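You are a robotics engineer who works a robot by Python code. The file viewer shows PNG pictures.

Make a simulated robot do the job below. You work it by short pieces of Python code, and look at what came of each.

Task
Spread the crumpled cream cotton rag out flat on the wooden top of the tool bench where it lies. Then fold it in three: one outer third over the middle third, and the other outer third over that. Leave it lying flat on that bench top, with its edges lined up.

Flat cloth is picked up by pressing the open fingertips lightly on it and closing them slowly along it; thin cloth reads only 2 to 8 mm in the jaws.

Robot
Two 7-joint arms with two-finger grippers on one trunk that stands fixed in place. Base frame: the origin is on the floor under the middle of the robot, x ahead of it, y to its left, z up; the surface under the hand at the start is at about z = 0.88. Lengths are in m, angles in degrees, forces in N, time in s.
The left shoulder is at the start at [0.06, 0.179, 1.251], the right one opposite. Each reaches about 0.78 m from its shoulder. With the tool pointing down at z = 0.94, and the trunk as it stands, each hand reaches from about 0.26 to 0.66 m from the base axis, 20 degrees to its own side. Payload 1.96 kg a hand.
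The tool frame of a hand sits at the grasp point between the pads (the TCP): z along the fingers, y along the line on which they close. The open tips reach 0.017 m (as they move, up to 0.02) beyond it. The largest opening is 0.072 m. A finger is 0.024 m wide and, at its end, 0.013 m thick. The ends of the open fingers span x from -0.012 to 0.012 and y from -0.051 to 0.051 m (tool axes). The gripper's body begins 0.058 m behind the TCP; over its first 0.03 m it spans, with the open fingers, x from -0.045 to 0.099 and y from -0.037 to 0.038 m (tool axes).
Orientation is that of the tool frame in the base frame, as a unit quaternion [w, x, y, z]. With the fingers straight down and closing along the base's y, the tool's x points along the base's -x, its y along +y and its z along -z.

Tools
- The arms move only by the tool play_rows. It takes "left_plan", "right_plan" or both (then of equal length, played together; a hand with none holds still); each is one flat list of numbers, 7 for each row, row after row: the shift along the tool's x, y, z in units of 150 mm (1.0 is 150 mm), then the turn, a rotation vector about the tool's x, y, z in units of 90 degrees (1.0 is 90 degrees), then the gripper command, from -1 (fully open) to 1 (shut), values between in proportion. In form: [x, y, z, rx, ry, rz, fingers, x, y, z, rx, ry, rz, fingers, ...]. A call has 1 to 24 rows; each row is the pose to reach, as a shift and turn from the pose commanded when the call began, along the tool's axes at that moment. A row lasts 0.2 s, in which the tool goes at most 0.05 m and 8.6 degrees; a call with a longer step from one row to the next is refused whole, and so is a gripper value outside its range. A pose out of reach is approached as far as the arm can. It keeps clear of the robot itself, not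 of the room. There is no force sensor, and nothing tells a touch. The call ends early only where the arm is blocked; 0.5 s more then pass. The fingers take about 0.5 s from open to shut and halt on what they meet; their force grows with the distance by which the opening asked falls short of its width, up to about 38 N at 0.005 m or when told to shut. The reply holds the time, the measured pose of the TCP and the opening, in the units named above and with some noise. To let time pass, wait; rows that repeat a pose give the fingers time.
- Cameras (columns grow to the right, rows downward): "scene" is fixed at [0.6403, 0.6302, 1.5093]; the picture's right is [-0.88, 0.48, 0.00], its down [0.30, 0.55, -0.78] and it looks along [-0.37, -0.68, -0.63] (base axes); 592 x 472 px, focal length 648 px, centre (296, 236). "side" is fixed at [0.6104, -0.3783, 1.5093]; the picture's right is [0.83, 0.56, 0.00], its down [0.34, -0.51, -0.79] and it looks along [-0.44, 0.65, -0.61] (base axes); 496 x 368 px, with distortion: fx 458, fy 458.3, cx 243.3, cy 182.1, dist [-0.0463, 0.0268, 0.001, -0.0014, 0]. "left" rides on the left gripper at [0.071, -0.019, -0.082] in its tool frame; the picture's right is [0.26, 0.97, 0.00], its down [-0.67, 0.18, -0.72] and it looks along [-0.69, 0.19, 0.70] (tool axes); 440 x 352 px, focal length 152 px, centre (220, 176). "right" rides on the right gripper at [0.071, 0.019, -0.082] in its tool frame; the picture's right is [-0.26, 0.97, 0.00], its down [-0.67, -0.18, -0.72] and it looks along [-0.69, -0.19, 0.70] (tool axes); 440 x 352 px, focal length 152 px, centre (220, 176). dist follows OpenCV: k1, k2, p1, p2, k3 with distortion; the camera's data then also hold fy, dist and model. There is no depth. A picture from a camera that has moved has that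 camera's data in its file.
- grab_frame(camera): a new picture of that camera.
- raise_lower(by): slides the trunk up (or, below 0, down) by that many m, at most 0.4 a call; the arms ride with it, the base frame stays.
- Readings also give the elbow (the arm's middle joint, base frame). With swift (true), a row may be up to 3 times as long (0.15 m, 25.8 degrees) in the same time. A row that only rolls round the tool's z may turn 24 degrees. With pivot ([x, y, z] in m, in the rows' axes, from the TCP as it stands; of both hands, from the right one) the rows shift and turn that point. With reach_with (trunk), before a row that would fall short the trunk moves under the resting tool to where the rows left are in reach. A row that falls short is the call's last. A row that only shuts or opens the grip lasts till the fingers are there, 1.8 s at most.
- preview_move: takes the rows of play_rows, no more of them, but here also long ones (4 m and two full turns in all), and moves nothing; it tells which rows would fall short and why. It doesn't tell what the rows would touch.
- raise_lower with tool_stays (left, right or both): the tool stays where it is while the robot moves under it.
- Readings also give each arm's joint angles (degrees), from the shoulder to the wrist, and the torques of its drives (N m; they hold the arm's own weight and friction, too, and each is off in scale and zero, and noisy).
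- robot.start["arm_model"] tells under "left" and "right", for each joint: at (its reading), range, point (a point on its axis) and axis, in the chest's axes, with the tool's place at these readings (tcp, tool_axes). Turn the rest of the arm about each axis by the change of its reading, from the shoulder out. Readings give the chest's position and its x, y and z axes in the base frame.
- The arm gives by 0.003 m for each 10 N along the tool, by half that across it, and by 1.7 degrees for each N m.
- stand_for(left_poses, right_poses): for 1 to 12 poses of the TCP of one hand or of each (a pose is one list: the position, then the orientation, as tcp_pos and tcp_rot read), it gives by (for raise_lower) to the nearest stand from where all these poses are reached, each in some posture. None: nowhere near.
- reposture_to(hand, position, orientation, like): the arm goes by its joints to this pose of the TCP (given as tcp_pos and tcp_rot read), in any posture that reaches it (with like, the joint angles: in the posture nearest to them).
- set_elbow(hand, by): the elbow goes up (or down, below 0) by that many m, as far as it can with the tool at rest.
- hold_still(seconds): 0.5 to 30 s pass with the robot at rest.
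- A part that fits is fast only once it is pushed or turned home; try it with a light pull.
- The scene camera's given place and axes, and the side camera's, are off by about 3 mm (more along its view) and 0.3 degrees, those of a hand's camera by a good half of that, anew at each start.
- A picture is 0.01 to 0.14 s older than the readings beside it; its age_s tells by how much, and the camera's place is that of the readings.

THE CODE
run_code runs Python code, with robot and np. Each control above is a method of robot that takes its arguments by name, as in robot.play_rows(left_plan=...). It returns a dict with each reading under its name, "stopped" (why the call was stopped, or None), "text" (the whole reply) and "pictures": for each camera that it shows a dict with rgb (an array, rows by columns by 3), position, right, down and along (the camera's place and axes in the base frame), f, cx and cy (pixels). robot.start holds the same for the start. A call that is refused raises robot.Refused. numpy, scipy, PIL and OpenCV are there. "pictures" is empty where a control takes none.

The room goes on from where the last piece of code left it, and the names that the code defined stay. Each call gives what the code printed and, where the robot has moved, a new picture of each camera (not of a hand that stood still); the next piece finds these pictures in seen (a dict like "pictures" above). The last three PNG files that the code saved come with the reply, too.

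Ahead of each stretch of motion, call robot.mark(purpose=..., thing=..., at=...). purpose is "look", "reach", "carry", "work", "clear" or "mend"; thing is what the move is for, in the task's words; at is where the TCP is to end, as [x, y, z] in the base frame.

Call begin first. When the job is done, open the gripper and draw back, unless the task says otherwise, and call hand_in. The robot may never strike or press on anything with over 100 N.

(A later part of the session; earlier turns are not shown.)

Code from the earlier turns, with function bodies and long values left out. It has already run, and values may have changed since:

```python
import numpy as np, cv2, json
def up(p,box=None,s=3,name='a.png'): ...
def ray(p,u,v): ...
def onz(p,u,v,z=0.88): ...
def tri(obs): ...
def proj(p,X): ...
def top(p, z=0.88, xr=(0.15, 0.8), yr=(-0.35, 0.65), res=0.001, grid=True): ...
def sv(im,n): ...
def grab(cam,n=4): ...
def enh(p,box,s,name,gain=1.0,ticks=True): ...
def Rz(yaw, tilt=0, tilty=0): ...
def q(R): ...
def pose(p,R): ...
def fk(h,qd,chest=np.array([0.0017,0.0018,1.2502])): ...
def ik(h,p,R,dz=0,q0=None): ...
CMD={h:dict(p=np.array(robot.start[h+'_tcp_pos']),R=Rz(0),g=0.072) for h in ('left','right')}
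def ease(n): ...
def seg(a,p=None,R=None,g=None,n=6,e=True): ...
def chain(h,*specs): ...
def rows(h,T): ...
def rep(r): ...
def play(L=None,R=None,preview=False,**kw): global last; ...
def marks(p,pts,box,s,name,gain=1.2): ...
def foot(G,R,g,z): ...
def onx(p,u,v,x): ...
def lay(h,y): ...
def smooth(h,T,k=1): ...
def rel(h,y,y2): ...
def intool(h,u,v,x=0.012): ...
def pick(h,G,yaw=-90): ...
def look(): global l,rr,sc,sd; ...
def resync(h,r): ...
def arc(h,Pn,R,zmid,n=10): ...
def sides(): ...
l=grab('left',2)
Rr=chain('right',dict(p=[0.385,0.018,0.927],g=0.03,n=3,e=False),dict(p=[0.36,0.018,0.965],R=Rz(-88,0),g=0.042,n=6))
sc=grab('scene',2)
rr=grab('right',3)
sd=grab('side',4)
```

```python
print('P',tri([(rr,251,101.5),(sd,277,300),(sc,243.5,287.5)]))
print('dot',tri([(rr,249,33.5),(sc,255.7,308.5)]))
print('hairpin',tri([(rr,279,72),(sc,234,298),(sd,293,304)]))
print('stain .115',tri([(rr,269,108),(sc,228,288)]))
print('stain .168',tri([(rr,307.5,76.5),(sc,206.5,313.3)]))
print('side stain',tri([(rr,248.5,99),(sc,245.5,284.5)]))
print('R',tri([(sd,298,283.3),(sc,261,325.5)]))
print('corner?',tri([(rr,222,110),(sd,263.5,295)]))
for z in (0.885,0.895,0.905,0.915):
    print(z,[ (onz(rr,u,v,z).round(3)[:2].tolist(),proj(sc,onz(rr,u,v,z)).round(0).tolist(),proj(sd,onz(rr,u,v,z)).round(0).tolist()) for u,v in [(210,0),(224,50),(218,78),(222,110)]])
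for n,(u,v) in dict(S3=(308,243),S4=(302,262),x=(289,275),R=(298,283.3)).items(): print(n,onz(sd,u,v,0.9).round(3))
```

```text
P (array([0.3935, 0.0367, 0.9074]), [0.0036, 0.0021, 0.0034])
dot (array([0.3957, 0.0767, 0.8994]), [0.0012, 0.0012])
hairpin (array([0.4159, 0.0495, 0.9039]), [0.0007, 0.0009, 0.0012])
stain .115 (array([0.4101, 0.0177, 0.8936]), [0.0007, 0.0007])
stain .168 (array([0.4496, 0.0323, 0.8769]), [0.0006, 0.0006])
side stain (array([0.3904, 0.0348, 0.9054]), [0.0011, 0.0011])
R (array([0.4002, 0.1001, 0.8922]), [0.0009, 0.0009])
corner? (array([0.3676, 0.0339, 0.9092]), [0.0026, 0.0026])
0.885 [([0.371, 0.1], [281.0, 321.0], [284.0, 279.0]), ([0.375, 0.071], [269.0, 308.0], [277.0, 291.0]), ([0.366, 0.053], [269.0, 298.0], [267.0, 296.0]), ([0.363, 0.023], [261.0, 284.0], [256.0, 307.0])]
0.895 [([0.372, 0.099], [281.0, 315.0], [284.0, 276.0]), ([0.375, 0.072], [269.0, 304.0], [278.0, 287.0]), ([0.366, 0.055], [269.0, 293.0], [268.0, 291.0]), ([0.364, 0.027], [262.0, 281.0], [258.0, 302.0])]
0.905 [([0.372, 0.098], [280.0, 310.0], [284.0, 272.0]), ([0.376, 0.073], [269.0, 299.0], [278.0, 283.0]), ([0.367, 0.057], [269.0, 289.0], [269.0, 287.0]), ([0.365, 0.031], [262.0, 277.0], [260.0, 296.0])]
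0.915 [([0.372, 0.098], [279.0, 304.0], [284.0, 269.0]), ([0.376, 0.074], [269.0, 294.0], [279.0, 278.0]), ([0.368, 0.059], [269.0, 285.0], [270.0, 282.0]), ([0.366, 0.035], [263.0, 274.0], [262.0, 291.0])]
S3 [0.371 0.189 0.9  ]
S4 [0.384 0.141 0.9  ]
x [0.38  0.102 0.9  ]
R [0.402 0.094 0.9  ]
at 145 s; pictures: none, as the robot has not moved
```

```python
Rr=chain('right',dict(p=[0.345,0.046,0.937],R=Rz(-90,38),g=0.036,n=8))
r=play(None,Rr,preview=True)
if 'every row' in r['text']:
    robot.mark(purpose='mend',thing='cream cotton rag (near right corner)',at=[0.372,0.046,0.912])
    rr0=rr
    r=play(None,Rr)
    sc=grab('scene',2);rr=grab('right',3);sd=grab('side',4)
    enh(sd,(225,250,320,335),10,'a.png',1.35);enh(rr,(170,40,320,190),7,'b.png',1.4);enh(sc,(200,245,300,335),9,'c.png',1.2)
```

```text
every row is in reach
t 150.5 stopped None
left [0.3833, 0.2446, 0.9138] err mm [ 0.3 -0.4 -1.2] deg [-0.3 -0.1  0. ] gap 0.0013 
   q [18.1, 54.8, 8.7, 106.3, -17.4, 35.2, -82.6] tq [-0.85, -8.43, 1.19, -3.23, -0.06, 0.43, -0.08]
right [0.3463, 0.0466, 0.9387] err mm [1.3 0.6 1.7] deg [-0.1 -0.3 -0.2] gap 0.036 
   q [-89.9, 59.6, -33.4, 126.8, 32.6, -15.5, 132.0] tq [-0.35, -7.98, -3.79, -1.74, 0.06, -0.64, -0.08]
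chest [0.0026, 0.0015, 1.2509]
at 156 s; pictures: scene, right, side, a.png, b.png, c.png
```

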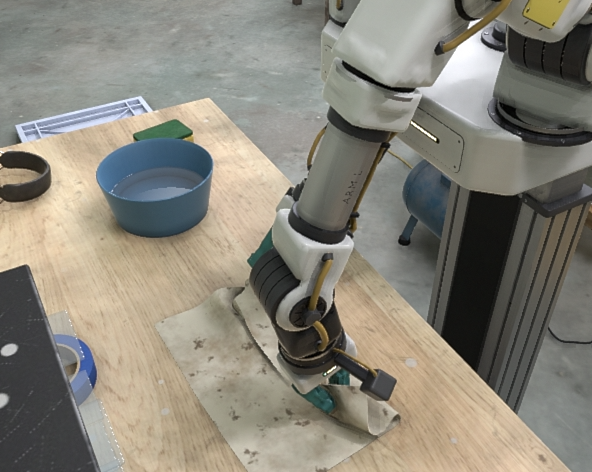

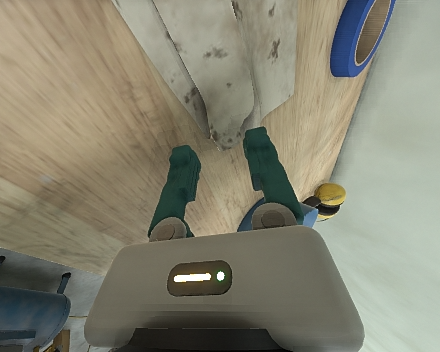

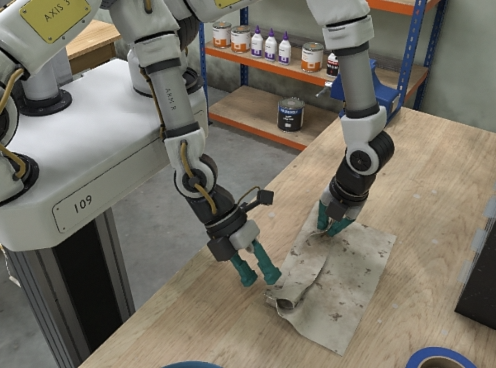

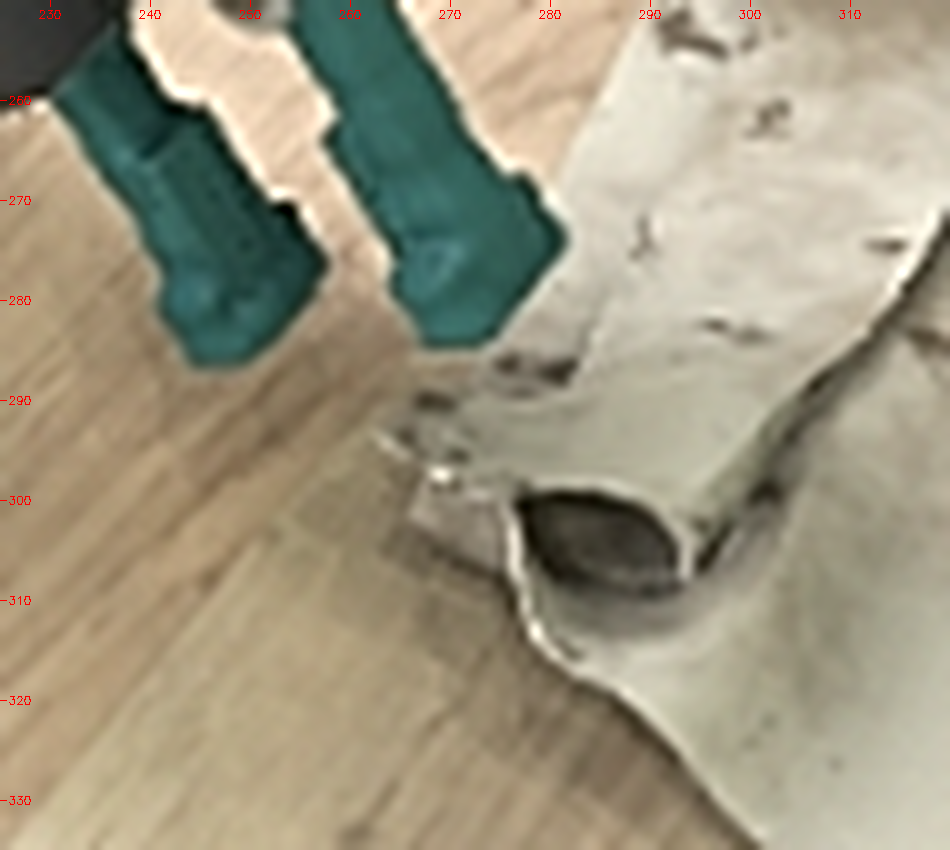

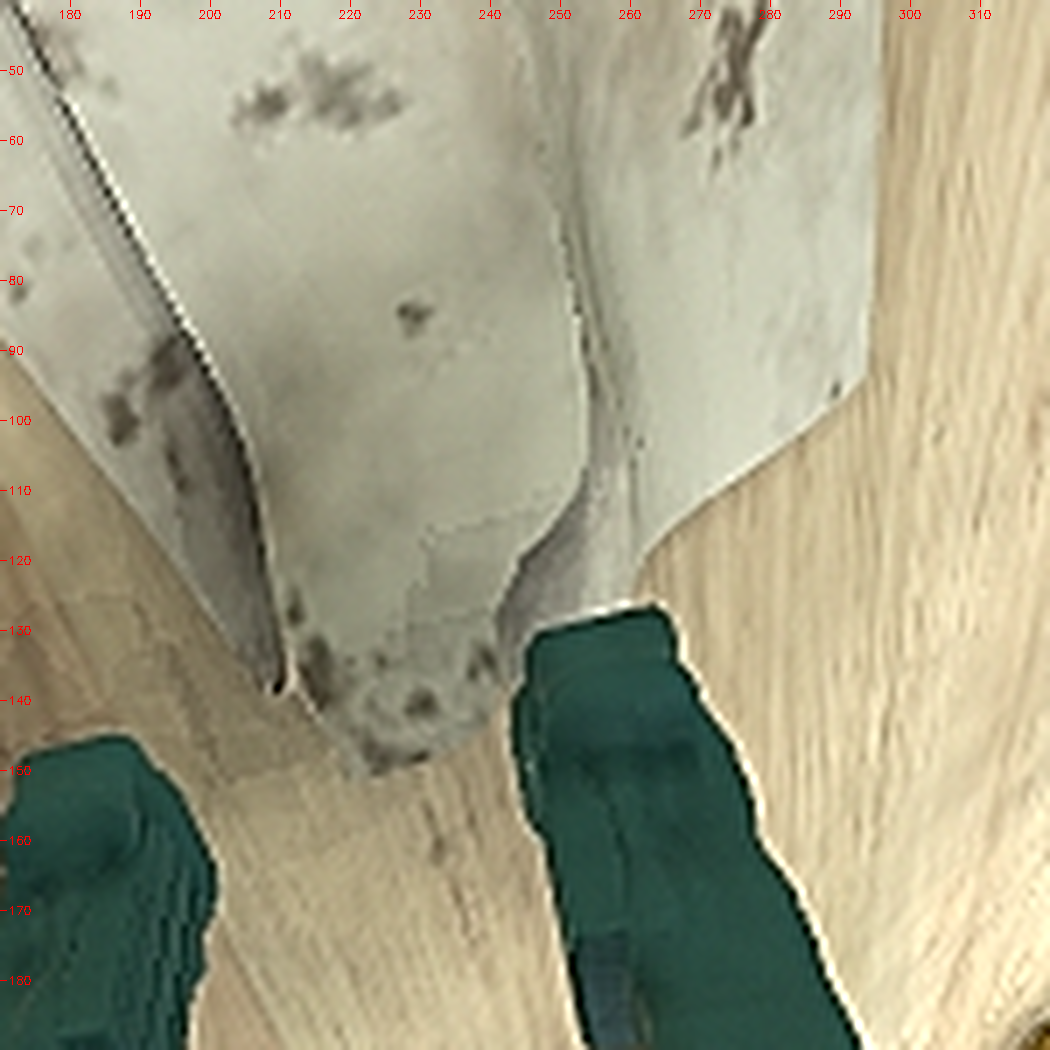

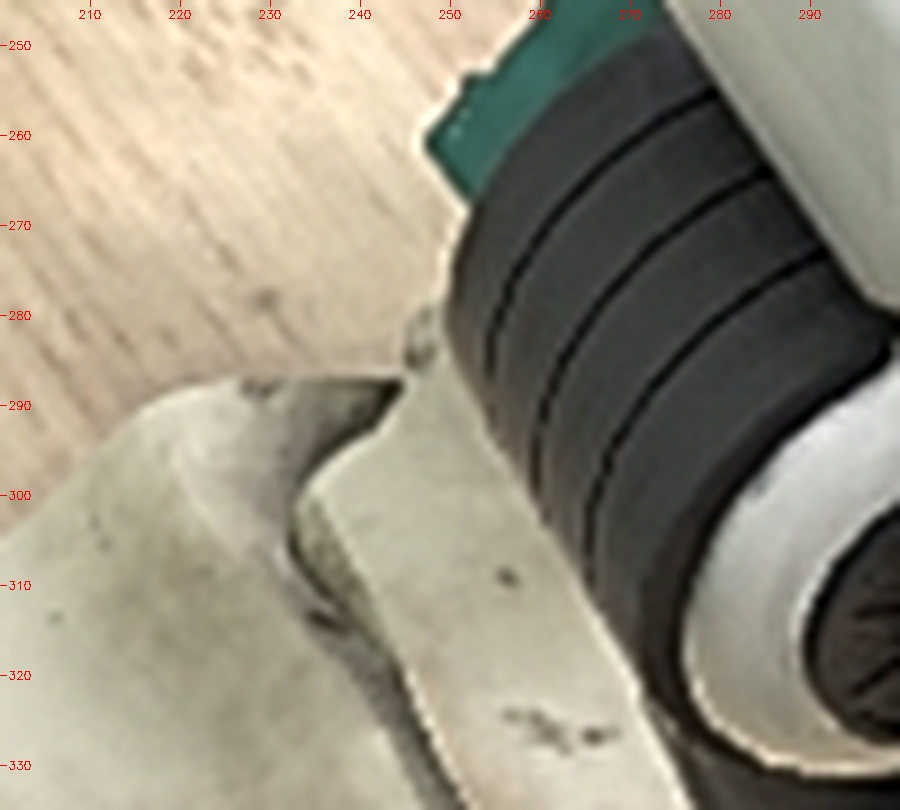

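```python
print('corner',tri([(rr,222,150.5),(rr0,222,110),(sd,262,293)]))
print('hem stain',tri([(rr,215.3,136),(rr0,221,92),(sd,268.3,290)]))
print('dot2',tri([(rr,230,140.5),(rr0,236,103),(sd,271,295.5)]))
print('side stain',tri([(rr,239,134.5),(rr0,248.5,99)]))
print('dot',tri([(rr,229,85),(rr0,249,33.5),(sc,256.5,309)]))
print('mid leg stain',tri([(rr,187,100),(rr0,209,44),(sd,275.5,286.3)]))
print('apex end',tri([(rr,209.5,139),(sd,266,302)]))
print('R',tri([(rr,217,54),(sd,298,283),(sc,261,326)]))
```

```text
corner (array([0.3659, 0.0346, 0.9112]), [0.0004, 0.001, 0.0009])
hem stain (array([0.368 , 0.0482, 0.9058]), [0.0014, 0.0017, 0.0024])
dot2 (array([0.3792, 0.038 , 0.9102]), [0.0014, 0.0017, 0.0025])
side stain (array([0.3893, 0.0376, 0.91  ]), [0.0004, 0.0004])
dot (array([0.3958, 0.0782, 0.9004]), [0.0012, 0.0015, 0.0006])
mid leg stain (array([0.3649, 0.0787, 0.8823]), [0.0012, 0.0017, 0.0023])
apex end (array([0.3706, 0.0386, 0.8868]), [0.0021, 0.0021])
R (array([0.3995, 0.1005, 0.8911]), [0.001, 0.0013, 0.0016])
at 156 s; pictures: none, as the robot has not moved
```

```python
CMD['right']['p']=CMD['right']['p']+np.array([0.001,0.0003,0.001])
robot.mark(purpose='mend',thing='cream cotton rag (near right corner)',at=[0.376,0.046,0.916])
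Rr=smooth('right',chain('right',dict(p=[0.357,0.046,0.922],g=0.026,n=3,e=False),dict(p=[0.375,0.046,0.919],n=3,e=False)))
Rr+=seg(Rr[-1],p=[0.376,0.046,0.916],g=0.0,n=5,e=False)
r=play(None,Rr)
sc=grab('scene',1);rr=grab('right',1);sd=grab('side',2)
enh(sd,(225,250,320,335),8,'a.png',1.35);enh(rr,(160,40,320,200),5,'b.png',1.4)
```

```text
t 170.7 stopped None
left [0.3831, 0.2447, 0.9139] err mm [ 0.1 -0.3 -1.1] deg [-0.3 -0.1  0. ] gap 0.0013 
   q [18.1, 54.7, 8.7, 106.3, -17.4, 35.1, -82.5] tq [-0.55, -8.31, 1.26, -3.18, -0.02, 0.34, -0.13]
right [0.3759, 0.0463, 0.9133] err mm [-0.1  0.3 -2.7] deg [-0.2  0.1 -0.1] gap 0.0015 
   q [-81.8, 64.1, -30.7, 120.0, 29.9, -16.5, 131.0] tq [0.44, -9.2, -3.72, -1.91, -0.13, -0.63, -0.09]
chest [0.0026, 0.0016, 1.2509]
at 173 s; pictures: scene, right, side, a.png, b.png
```

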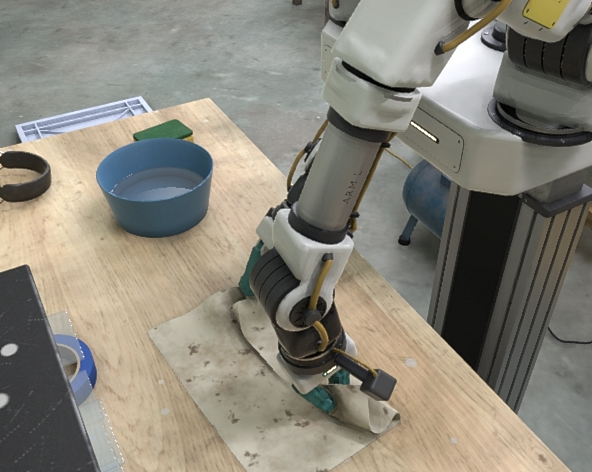

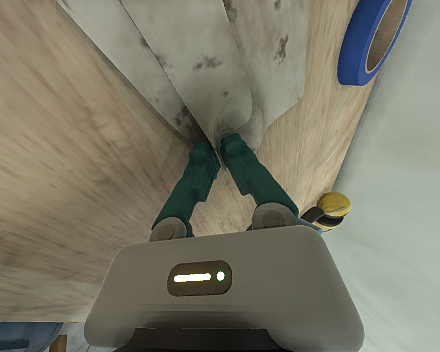

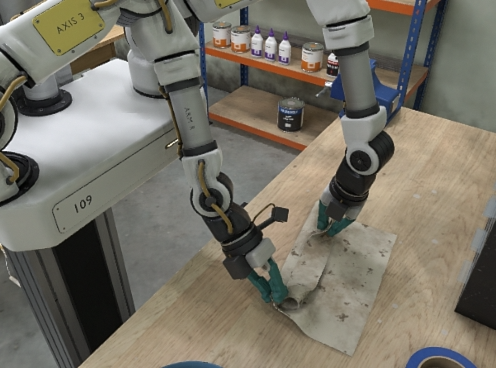

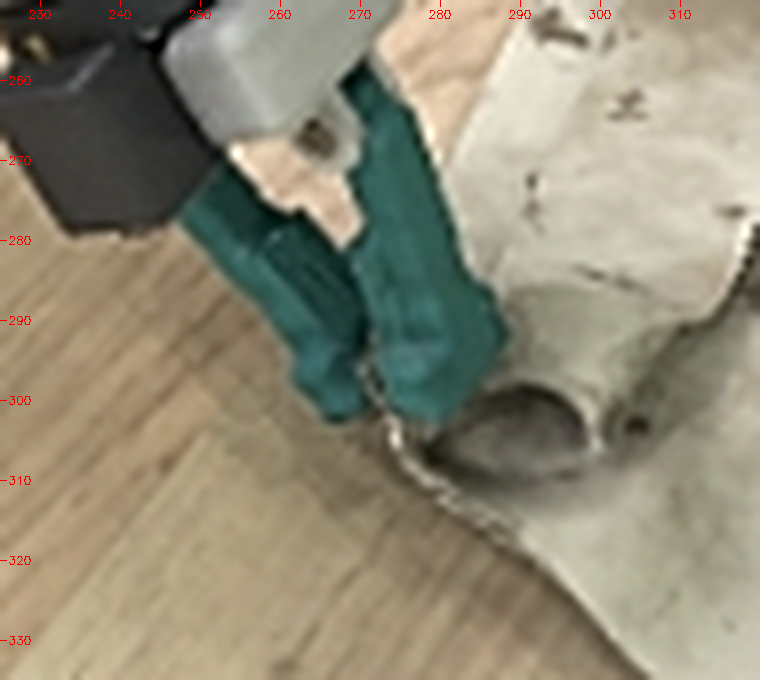

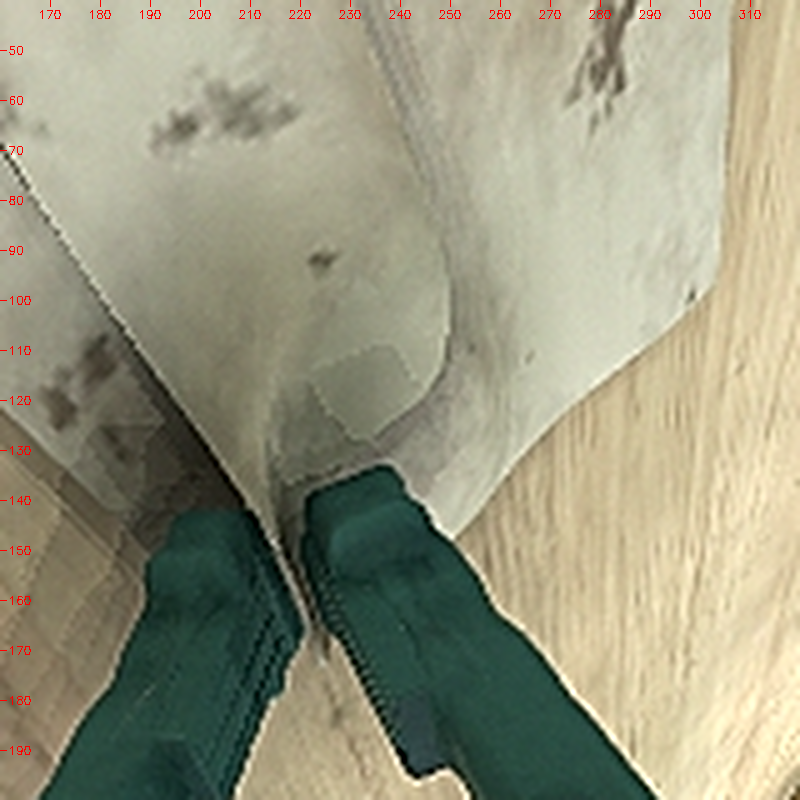

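```python
CMD['right']['p']=CMD['right']['p']-np.array([0.0005,0,0.0015])
def bez(h,Pm,Pn,R,n=10):
    a=CMD[h];T=seg(a,p=Pn,R=R,n=n)
    for w,t in zip(T,ease(n)):
        w['p']=(1-t)**2*a['p']+2*t*(1-t)*np.array(Pm)+t*t*np.array(Pn)
    return T
L=bez('left',[0.34,0.25,1.01],[0.258,0.26,0.955],Rz(-90,-4),12)
Rr=bez('right',[0.34,0.044,1.01],[0.258,0.036,0.955],Rz(-90,0),12)
r=play(L,Rr,preview=True)
if 'every row' in r['text']:
    robot.mark(purpose='mend',thing='cream cotton rag (straighten the near third)',at=[0.258,0.26,0.955])
    r=play(L,Rr);look();sides()
```

```text
every row is in reach
t 179.8 stopped None
left [0.2584, 0.2587, 0.9555] err mm [ 0.4 -1.3  0.5] deg [-0.3 -0.  -0.2] gap 0.0013 
   q [23.8, 34.3, 2.5, 144.0, -25.1, 6.1, -86.8] tq [-0.18, -5.91, 0.46, -1.35, -0.05, 0.18, -0.16]
right [0.2583, 0.0358, 0.9562] err mm [ 0.3 -0.2  1.2] deg [-0.  -0.2 -0. ] gap 0.0015 
   q [-55.6, 38.0, -8.1, 130.6, 23.2, 12.5, 116.6] tq [-0.28, -7.89, -0.99, -2.45, -0.23, 0.12, -0.06]
chest [0.0021, 0.0013, 1.2509]
at 182 s; pictures: scene, right, left, side, a.png, b.png, c.png
```

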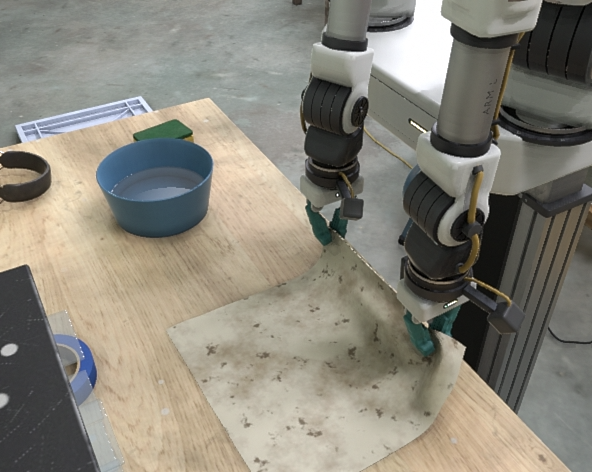

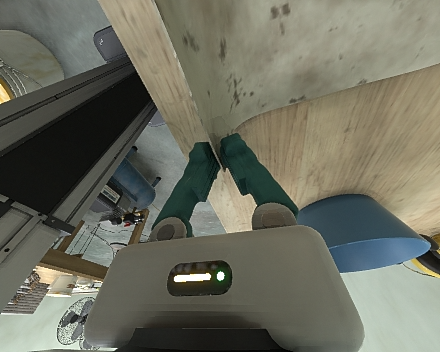

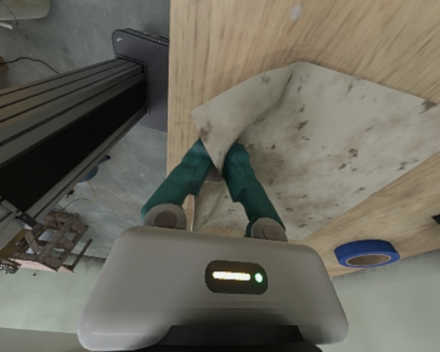

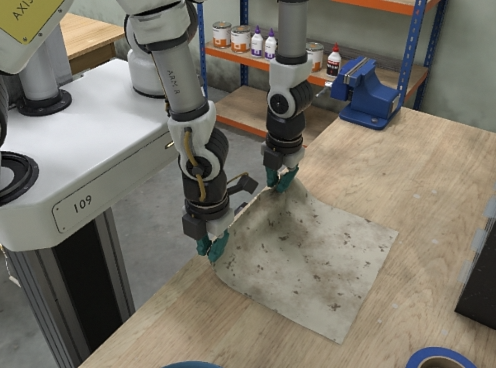

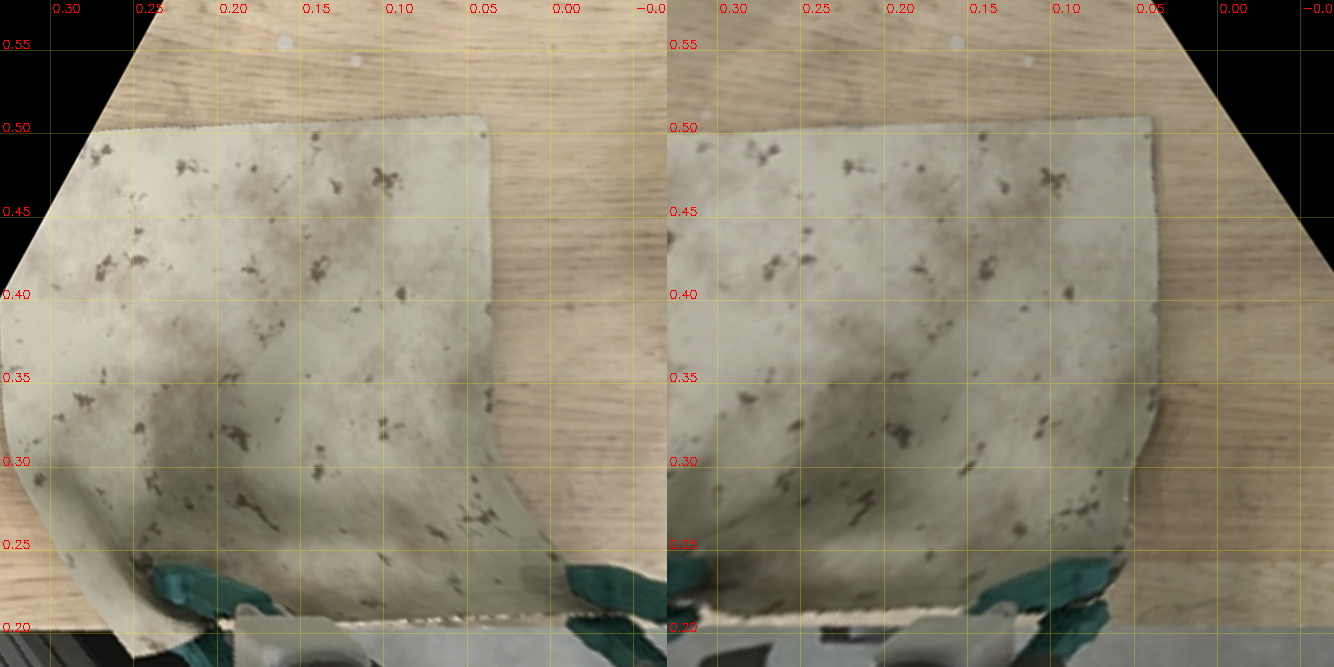

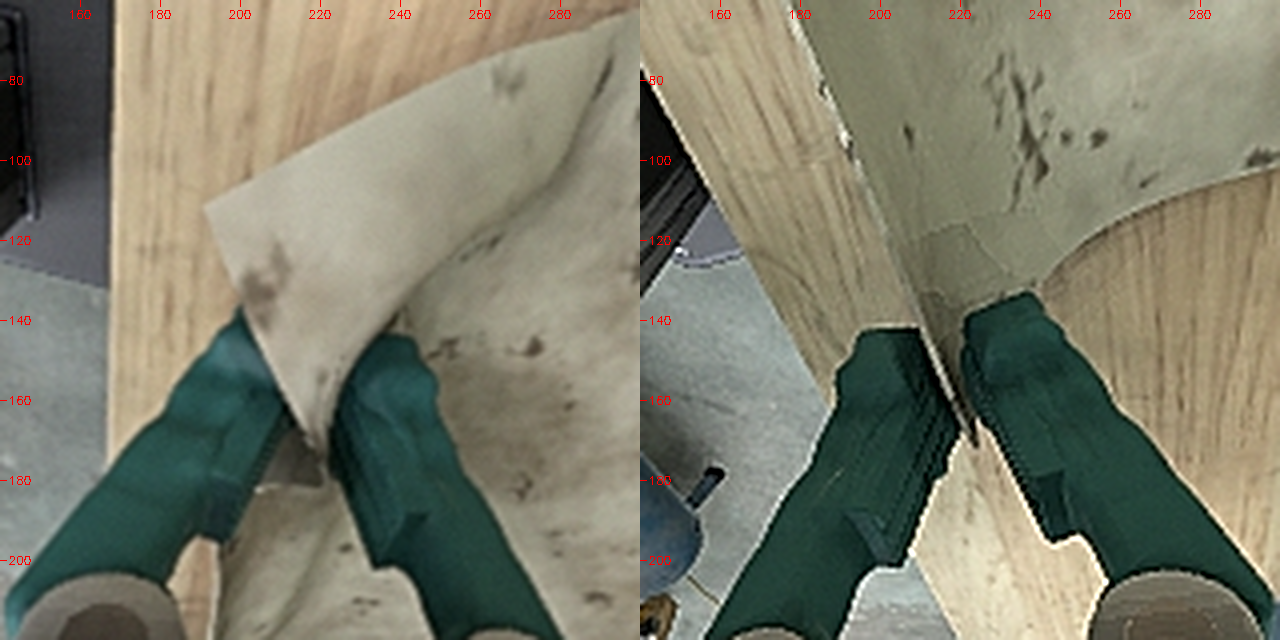

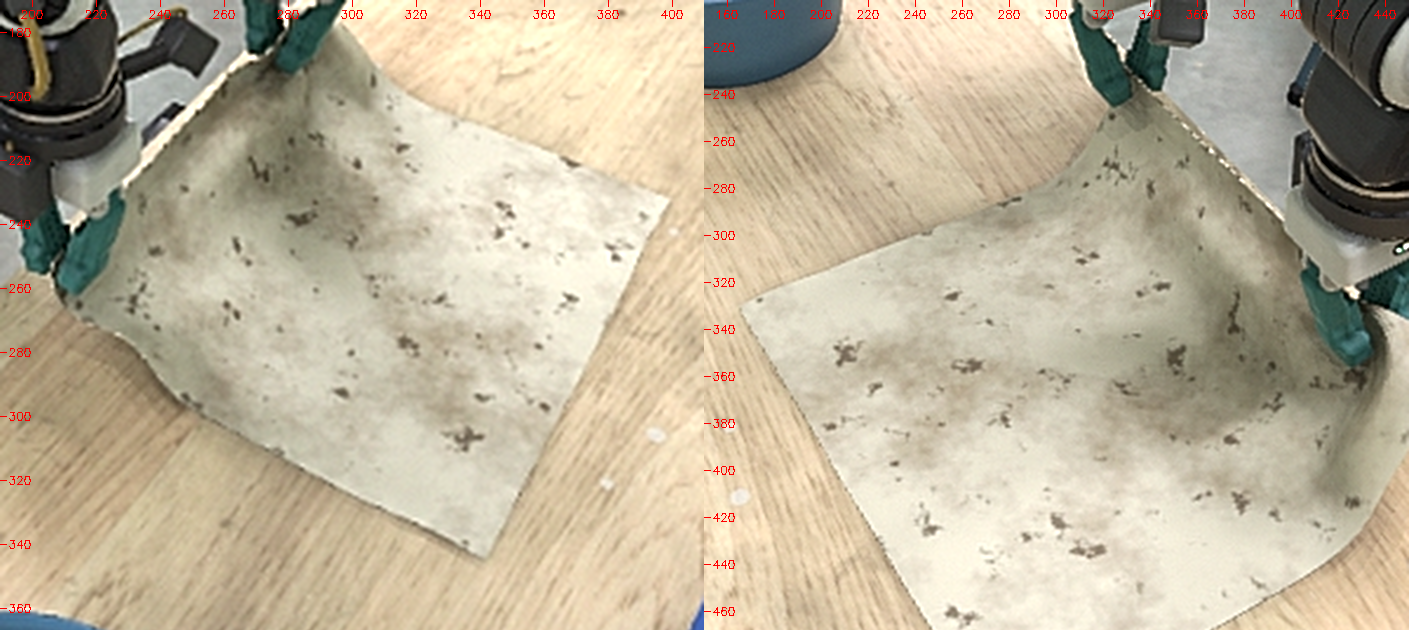

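```python
def tv(name='a.png',z=0.882,xr=(0.2,0.58),yr=(-0.02,0.38),res=0.00055):
    sv(np.hstack([top(sc,z,xr,yr,res),top(sd,z,xr,yr,res)]),name)
sc=grab('scene',1);sd=grab('side',1);l=grab('left',1);rr=grab('right',1)
tv()
sv(np.hstack([enh(l,(160,40,320,220),4,None,1.3),enh(sc,(380,280,500,415),720/135,None,1.15)]),'b.png')
enh(sd,(190,160,410,350),5,'c.png',1.25)
```

```text
at 187 s; pictures: a.png, b.png, c.png
```

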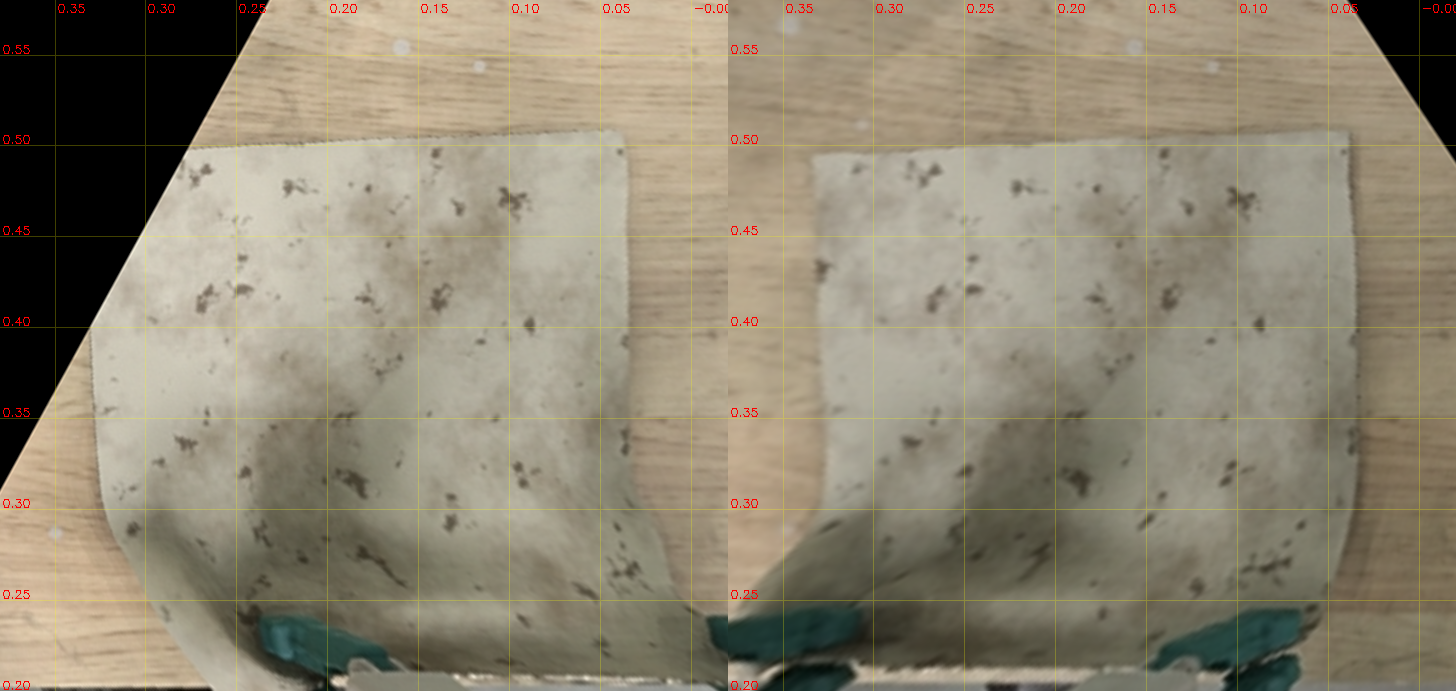

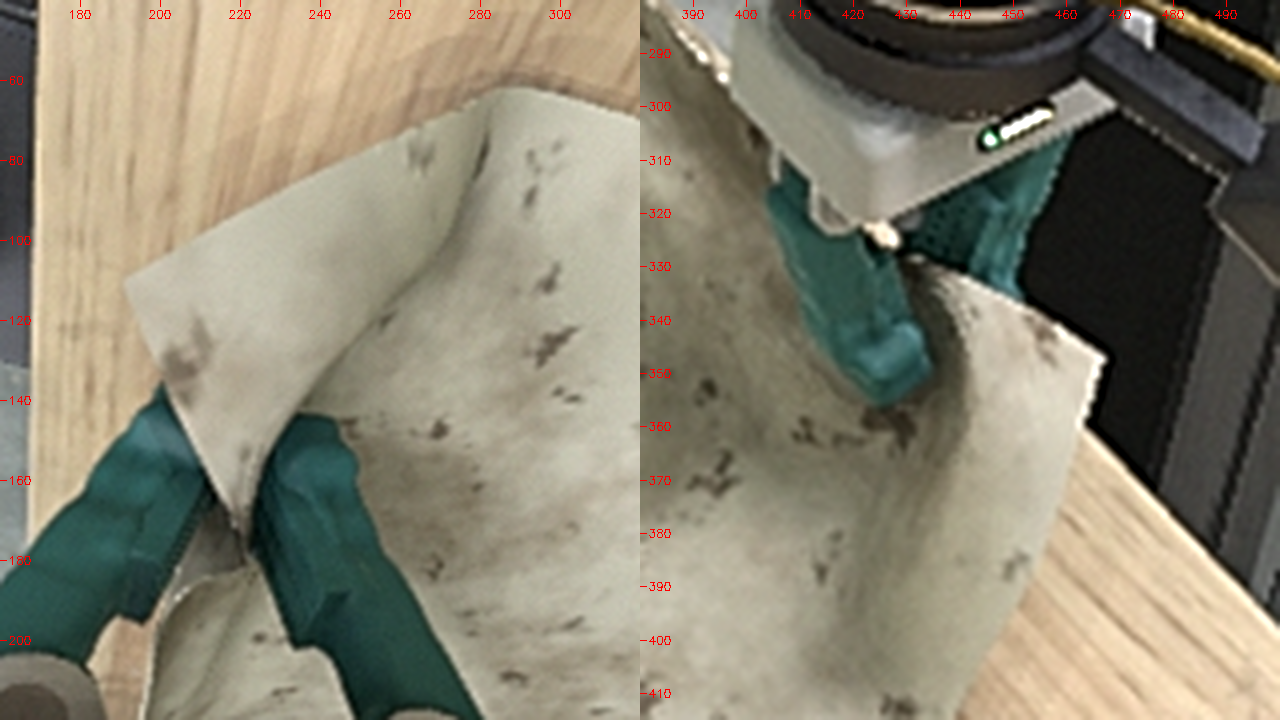

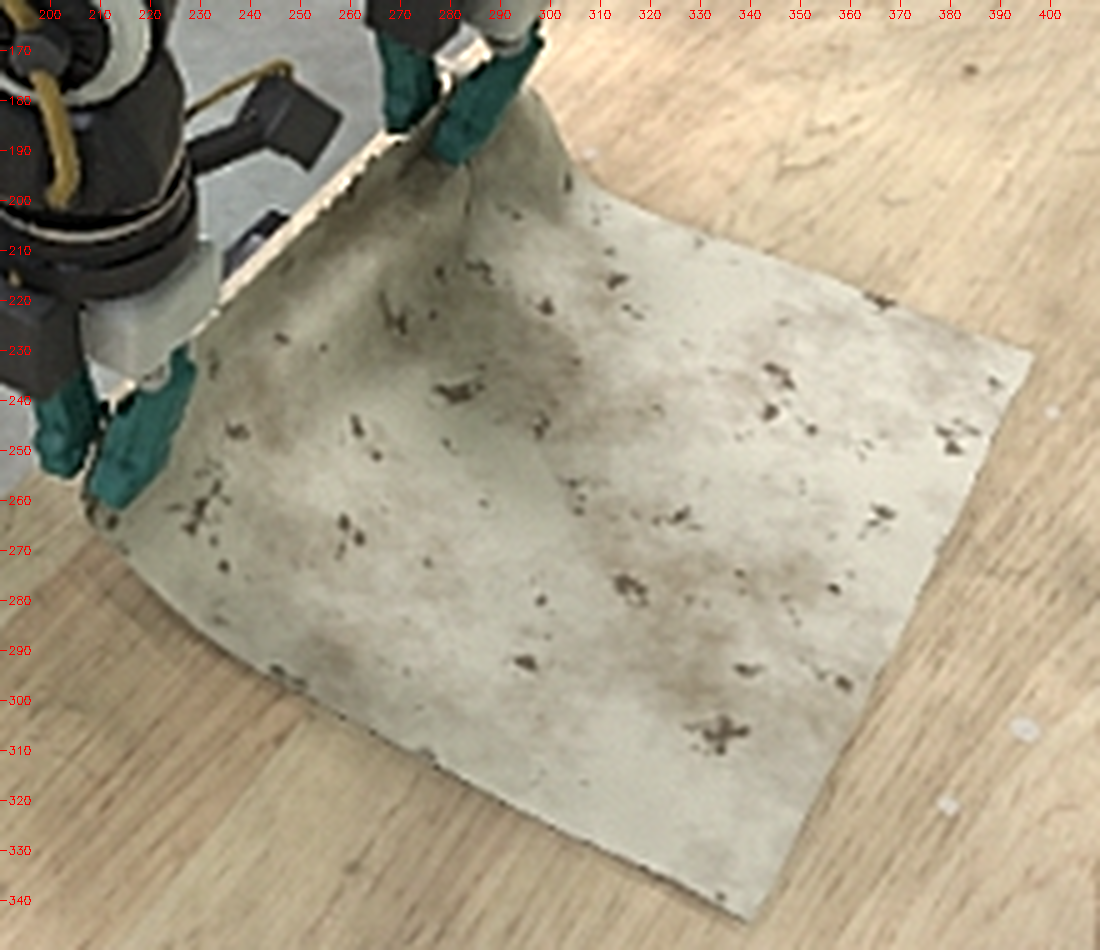

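```python
from scipy.interpolate import CubicSpline
def spline(h,pts,R,n,g=None):
    a=CMD[h];Q=np.vstack([a['p'],pts]);d=np.r_[0,np.cumsum(np.linalg.norm(np.diff(Q,axis=0),axis=1))];d/=d[-1]
    cs=CubicSpline(d,Q,bc_type='natural');T=seg(a,p=Q[-1],R=R,g=g,n=n)
    for w,t in zip(T,ease(n)): w['p']=cs(min(t,1))
    return T
xz=np.array([(0.287,0.972),(0.317,0.973),(0.346,0.963),(0.368,0.942),(0.378,0.922),(0.381,0.908)])
L=spline('left',np.c_[xz[:,0],[0.267,0.272,0.274,0.275,0.275,0.275],xz[:,1]],Rz(-87.6,-20),14)
Rr=spline('right',np.c_[xz[:,0]+[0.007,0.0115,0.0115,0.0115,0.0115,0.0115],[0.041,0.044,0.046,0.047,0.047,0.047],xz[:,1]],Rz(-87.6,-18),14)
r=play(L,Rr,preview=True)
def look():
    global sc,sd,l,rr
    sc=grab('scene',1);sd=grab('side',1);l=grab('left',1);rr=grab('right',1)
    tv()
    sv(np.hstack([enh(l,(130,30,310,220),4,None,1.3),enh(rr,(130,30,310,220),4,None,1.3)]),'b.png')
    sv(np.hstack([enh(sd,(200,170,420,368),3.2,None,1.3)[:630],enh(sc,(150,200,470,472),2.35,None,1.15)[:630]]),'c.png')
if 'every row' in r['text']:
    robot.mark(purpose='work',thing='cream cotton rag (fold near third)',at=[0.381,0.275,0.908])
    r=play(L,Rr);look()
```

```text
every row is in reach
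t 193.7 stopped None
left [0.3849, 0.2748, 0.9105] err mm [ 3.9 -0.2  2.5] deg [-0.3  0.  -0.1] gap 0.0013 
   q [20.8, 58.4, 7.8, 99.7, -17.4, 43.1, -88.3] tq [0.33, -7.66, -0.07, -2.03, -0.55, 0.2, -0.11]
right [0.394, 0.0473, 0.9079] err mm [ 1.5  0.3 -0.1] deg [ 0.2 -0.2 -0.2] gap 0.0015 
   q [-33.8, 64.1, -5.1, 85.0, 19.0, 48.0, 103.8] tq [0.75, -12.19, -1.47, -3.77, -0.34, 0.6, -0.04]
chest [0.0033, 0.001, 1.2492]
at 195 s; pictures: scene, right, left, side, a.png, b.png, c.png
```

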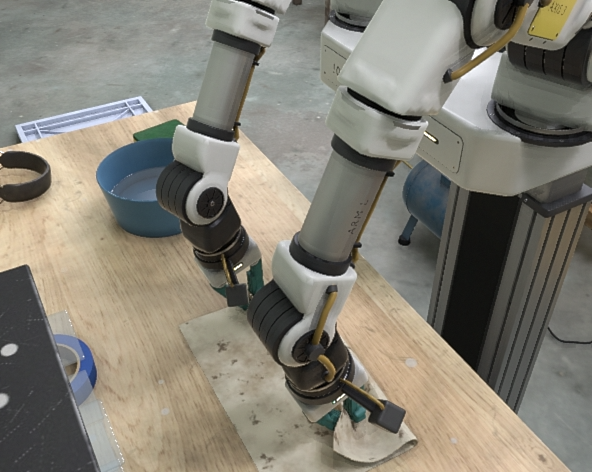

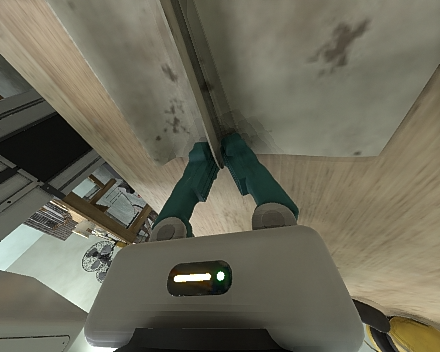

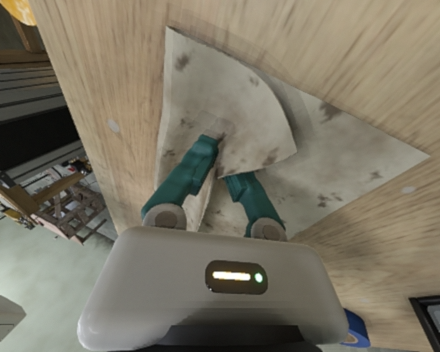

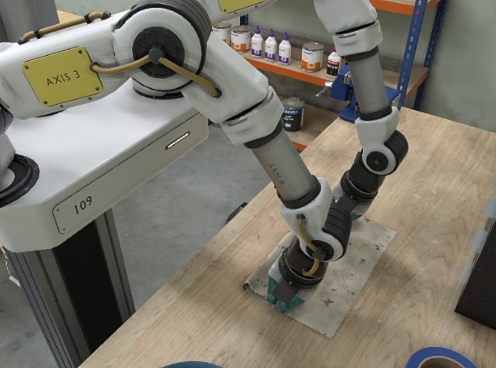

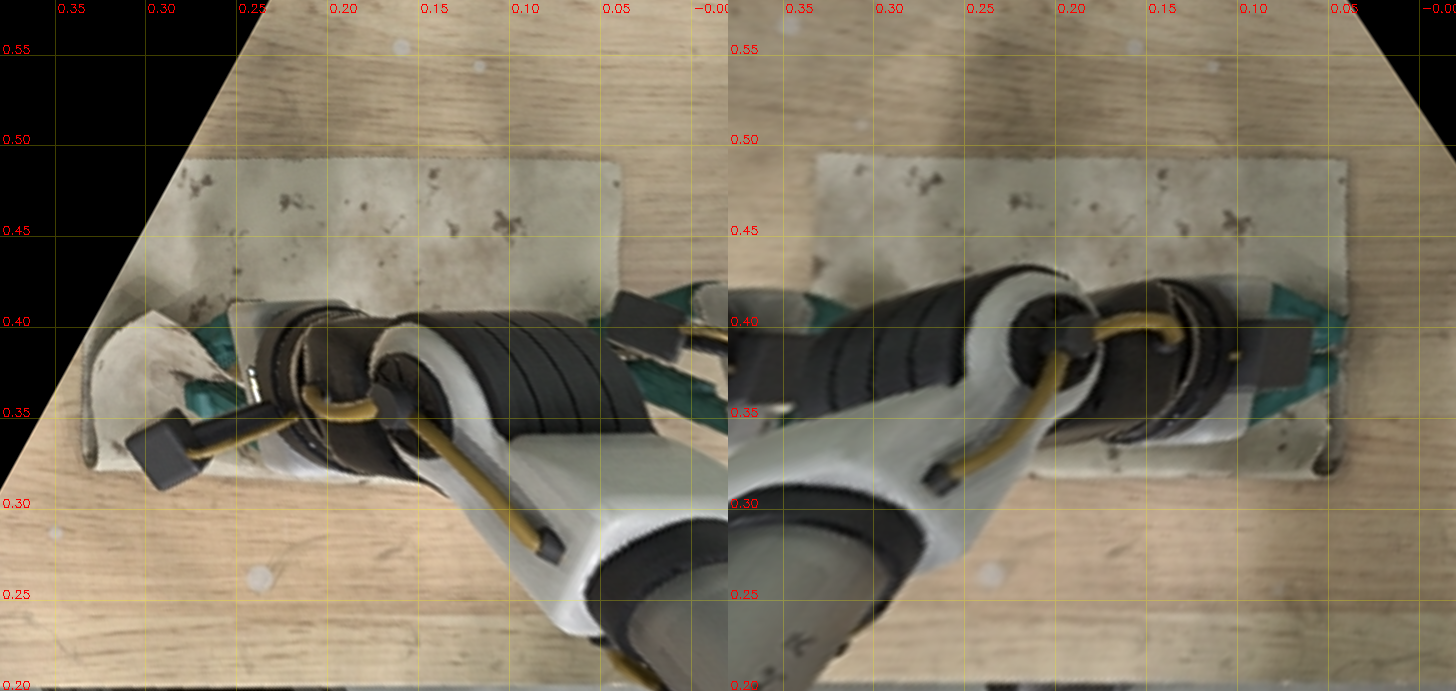

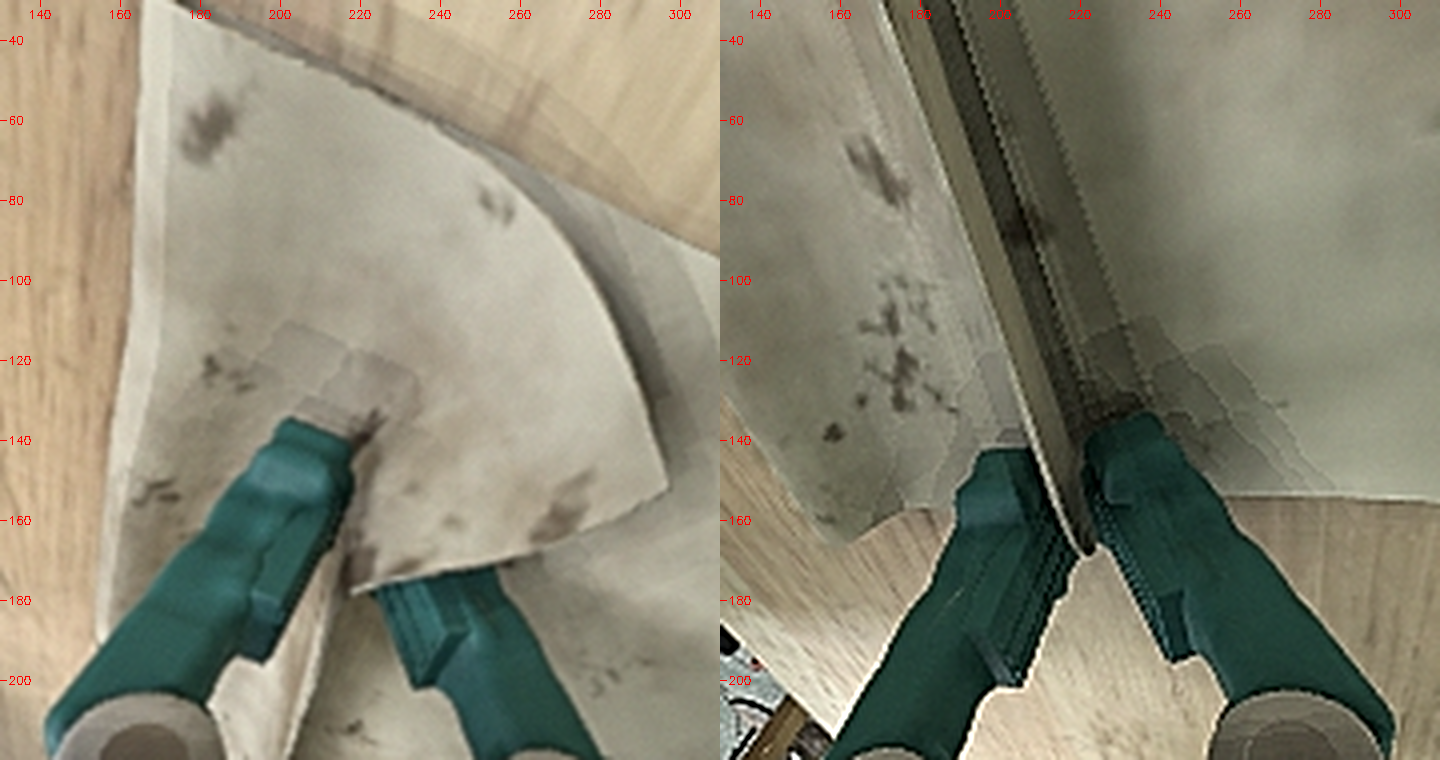

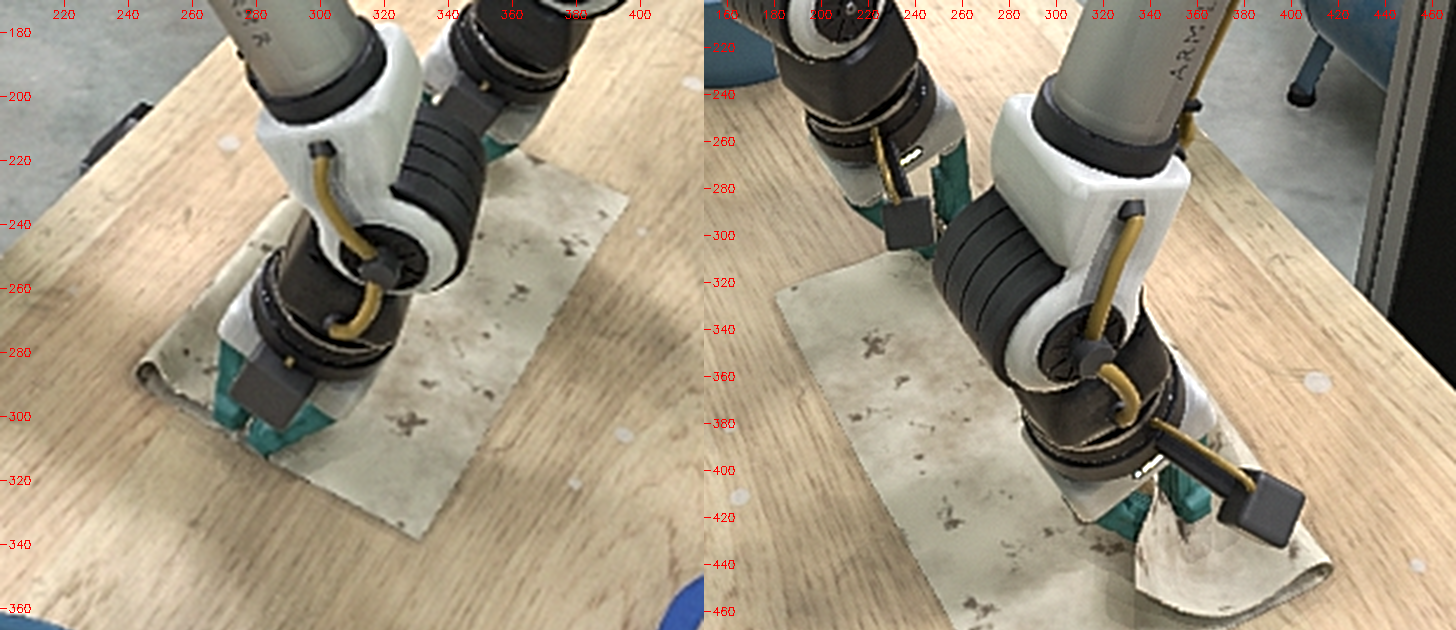

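```python
print('L corner',tri([(l,297,152),(sc,333.5,452)]))
for n,uv in dict(S6=(182,62),S7=(254,81),S5=(222,137),S1=(271,157),apex=(166,27),FL=(430,157)).items(): print(n,[onz(l,*uv,z).round(3).tolist() for z in (0.884,0.895)])
print('hem in left jaws',intool('left',218,178.5,0.012),intool('left',218,178.5,0.0))
for n,uv in dict(cluster=(175,125),dot=(158,138),apex=(160,166),FR=(378,156)).items(): print(n,[onz(rr,*uv,z).round(3).tolist() for z in (0.884,0.895)])
print('hem in right jaws',intool('right',222,168,-0.01),intool('right',222,168,0.0))
print('apexR',tri([(rr,158,163),(sd,242.5,287)]),'apexL',tri([(l,166,27),(sc,418,442)]))
print('FR',onz(sd,331,339,0.882),onz(sc,180.5,324,0.882),'FL',onz(sd,396,233,0.882))
enh(sd,(230,265,300,320),12,'a.png',1.3)
```

```text
L corner (array([0.4205, 0.3095, 0.9076]), [0.0015, 0.0015])
S6 [[0.331, 0.319, 0.884], [0.337, 0.322, 0.895]]
S7 [[0.38, 0.326, 0.884], [0.381, 0.328, 0.895]]
S5 [[0.373, 0.282, 0.884], [0.375, 0.288, 0.895]]
S1 [[0.416, 0.285, 0.884], [0.413, 0.291, 0.895]]
apex [[0.318, 0.332, 0.884], [0.325, 0.334, 0.895]]
FL [[0.491, 0.329, 0.884], [0.481, 0.331, 0.895]]
hem in left jaws [ 0.012  -0.0041 -0.0244] [ 0.     -0.001  -0.0127]
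cluster [[0.349, 0.068, 0.884], [0.359, 0.074, 0.895]]
dot [[0.324, 0.056, 0.884], [0.336, 0.063, 0.895]]
apex [[0.303, 0.019, 0.884], [0.317, 0.03, 0.895]]
FR [[0.487, 0.039, 0.884], [0.481, 0.048, 0.895]]
hem in right jaws [-0.01   -0.0014  0.0087] [ 0.      0.0011 -0.0025]
apexR (array([0.3252, 0.0381, 0.8981]), [0.0023, 0.0023]) apexL (array([0.324 , 0.334 , 0.8891]), [0.0023, 0.0023])
FR [0.49224534 0.0395836  0.882     ] [0.48905023 0.03814571 0.882     ] FL [0.49531248 0.32702288 0.882     ]
at 195 s; pictures: a.png
```

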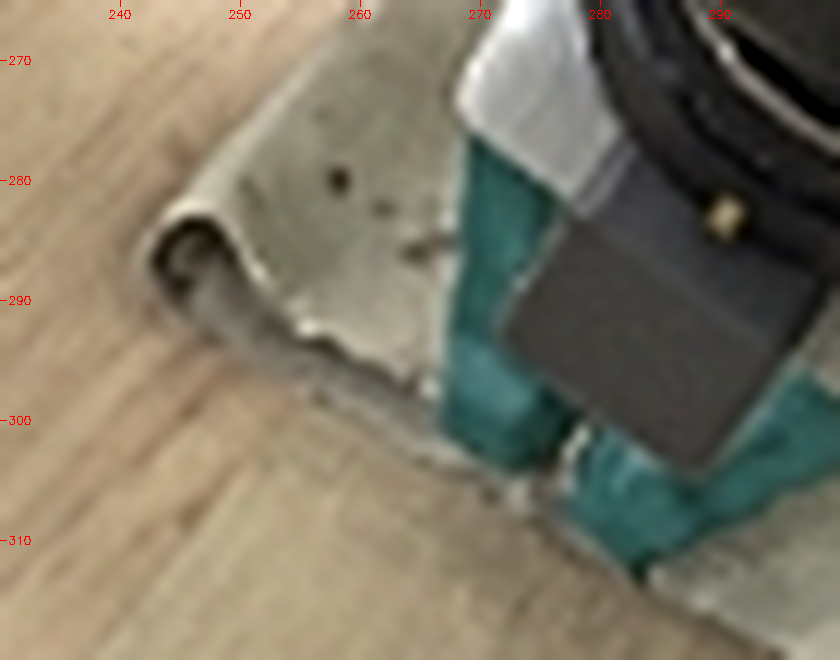

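```python
def two(h,A,B,y,R1,R2):
    old=CMD[h];T1=spline(h,np.array([(x,y,z) for x,z in A]),R1,9);CMD[h]=T1[-1]
    T2=spline(h,np.array([(x,y,z) for x,z in B]),R2,9);CMD[h]=old
    return T1+T2
CMD['left']['p']=CMD['left']['p']+np.array([0.001,0,0])
L=two('left',[(0.365,0.94),(0.33,0.952),(0.291,0.94)],[(0.322,0.934),(0.342,0.92),(0.348,0.910)],0.272,Rz(-89,-8),Rz(-90,-20))
Rr=two('right',[(0.375,0.945),(0.338,0.965),(0.293,0.957)],[(0.335,0.952),(0.362,0.932),(0.372,0.908)],0.049,Rz(-89,-8),Rz(-90,-20))
r=play(L,Rr,preview=True)
if 'every row' in r['text']:
    robot.mark(purpose='mend',thing='cream cotton rag (set the first fold on the third)',at=[0.348,0.272,0.910])
    r=play(L,Rr);look()
```

```text
every row is in reach
t 198.6 stopped None
left [0.3499, 0.2713, 0.9106] err mm [ 1.9 -0.7  0.6] deg [-0.2 -0.   0. ] gap 0.0013 
   q [22.0, 55.0, 7.8, 108.7, -19.4, 37.5, -88.8] tq [0.01, -7.75, 0.39, -1.68, -0.35, 0.39, -0.1]
right [0.3722, 0.0472, 0.9086] err mm [ 0.2 -1.8  0.6] deg [0.  0.2 0.2] gap 0.0015 
   q [-35.1, 62.8, -5.1, 88.4, 20.4, 48.1, 105.7] tq [0.51, -11.0, -0.74, -3.8, -0.28, 0.78, -0.03]
chest [0.0033, 0.0011, 1.2492]
at 201 s; pictures: scene, right, left, side, a.png, b.png, c.png
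```

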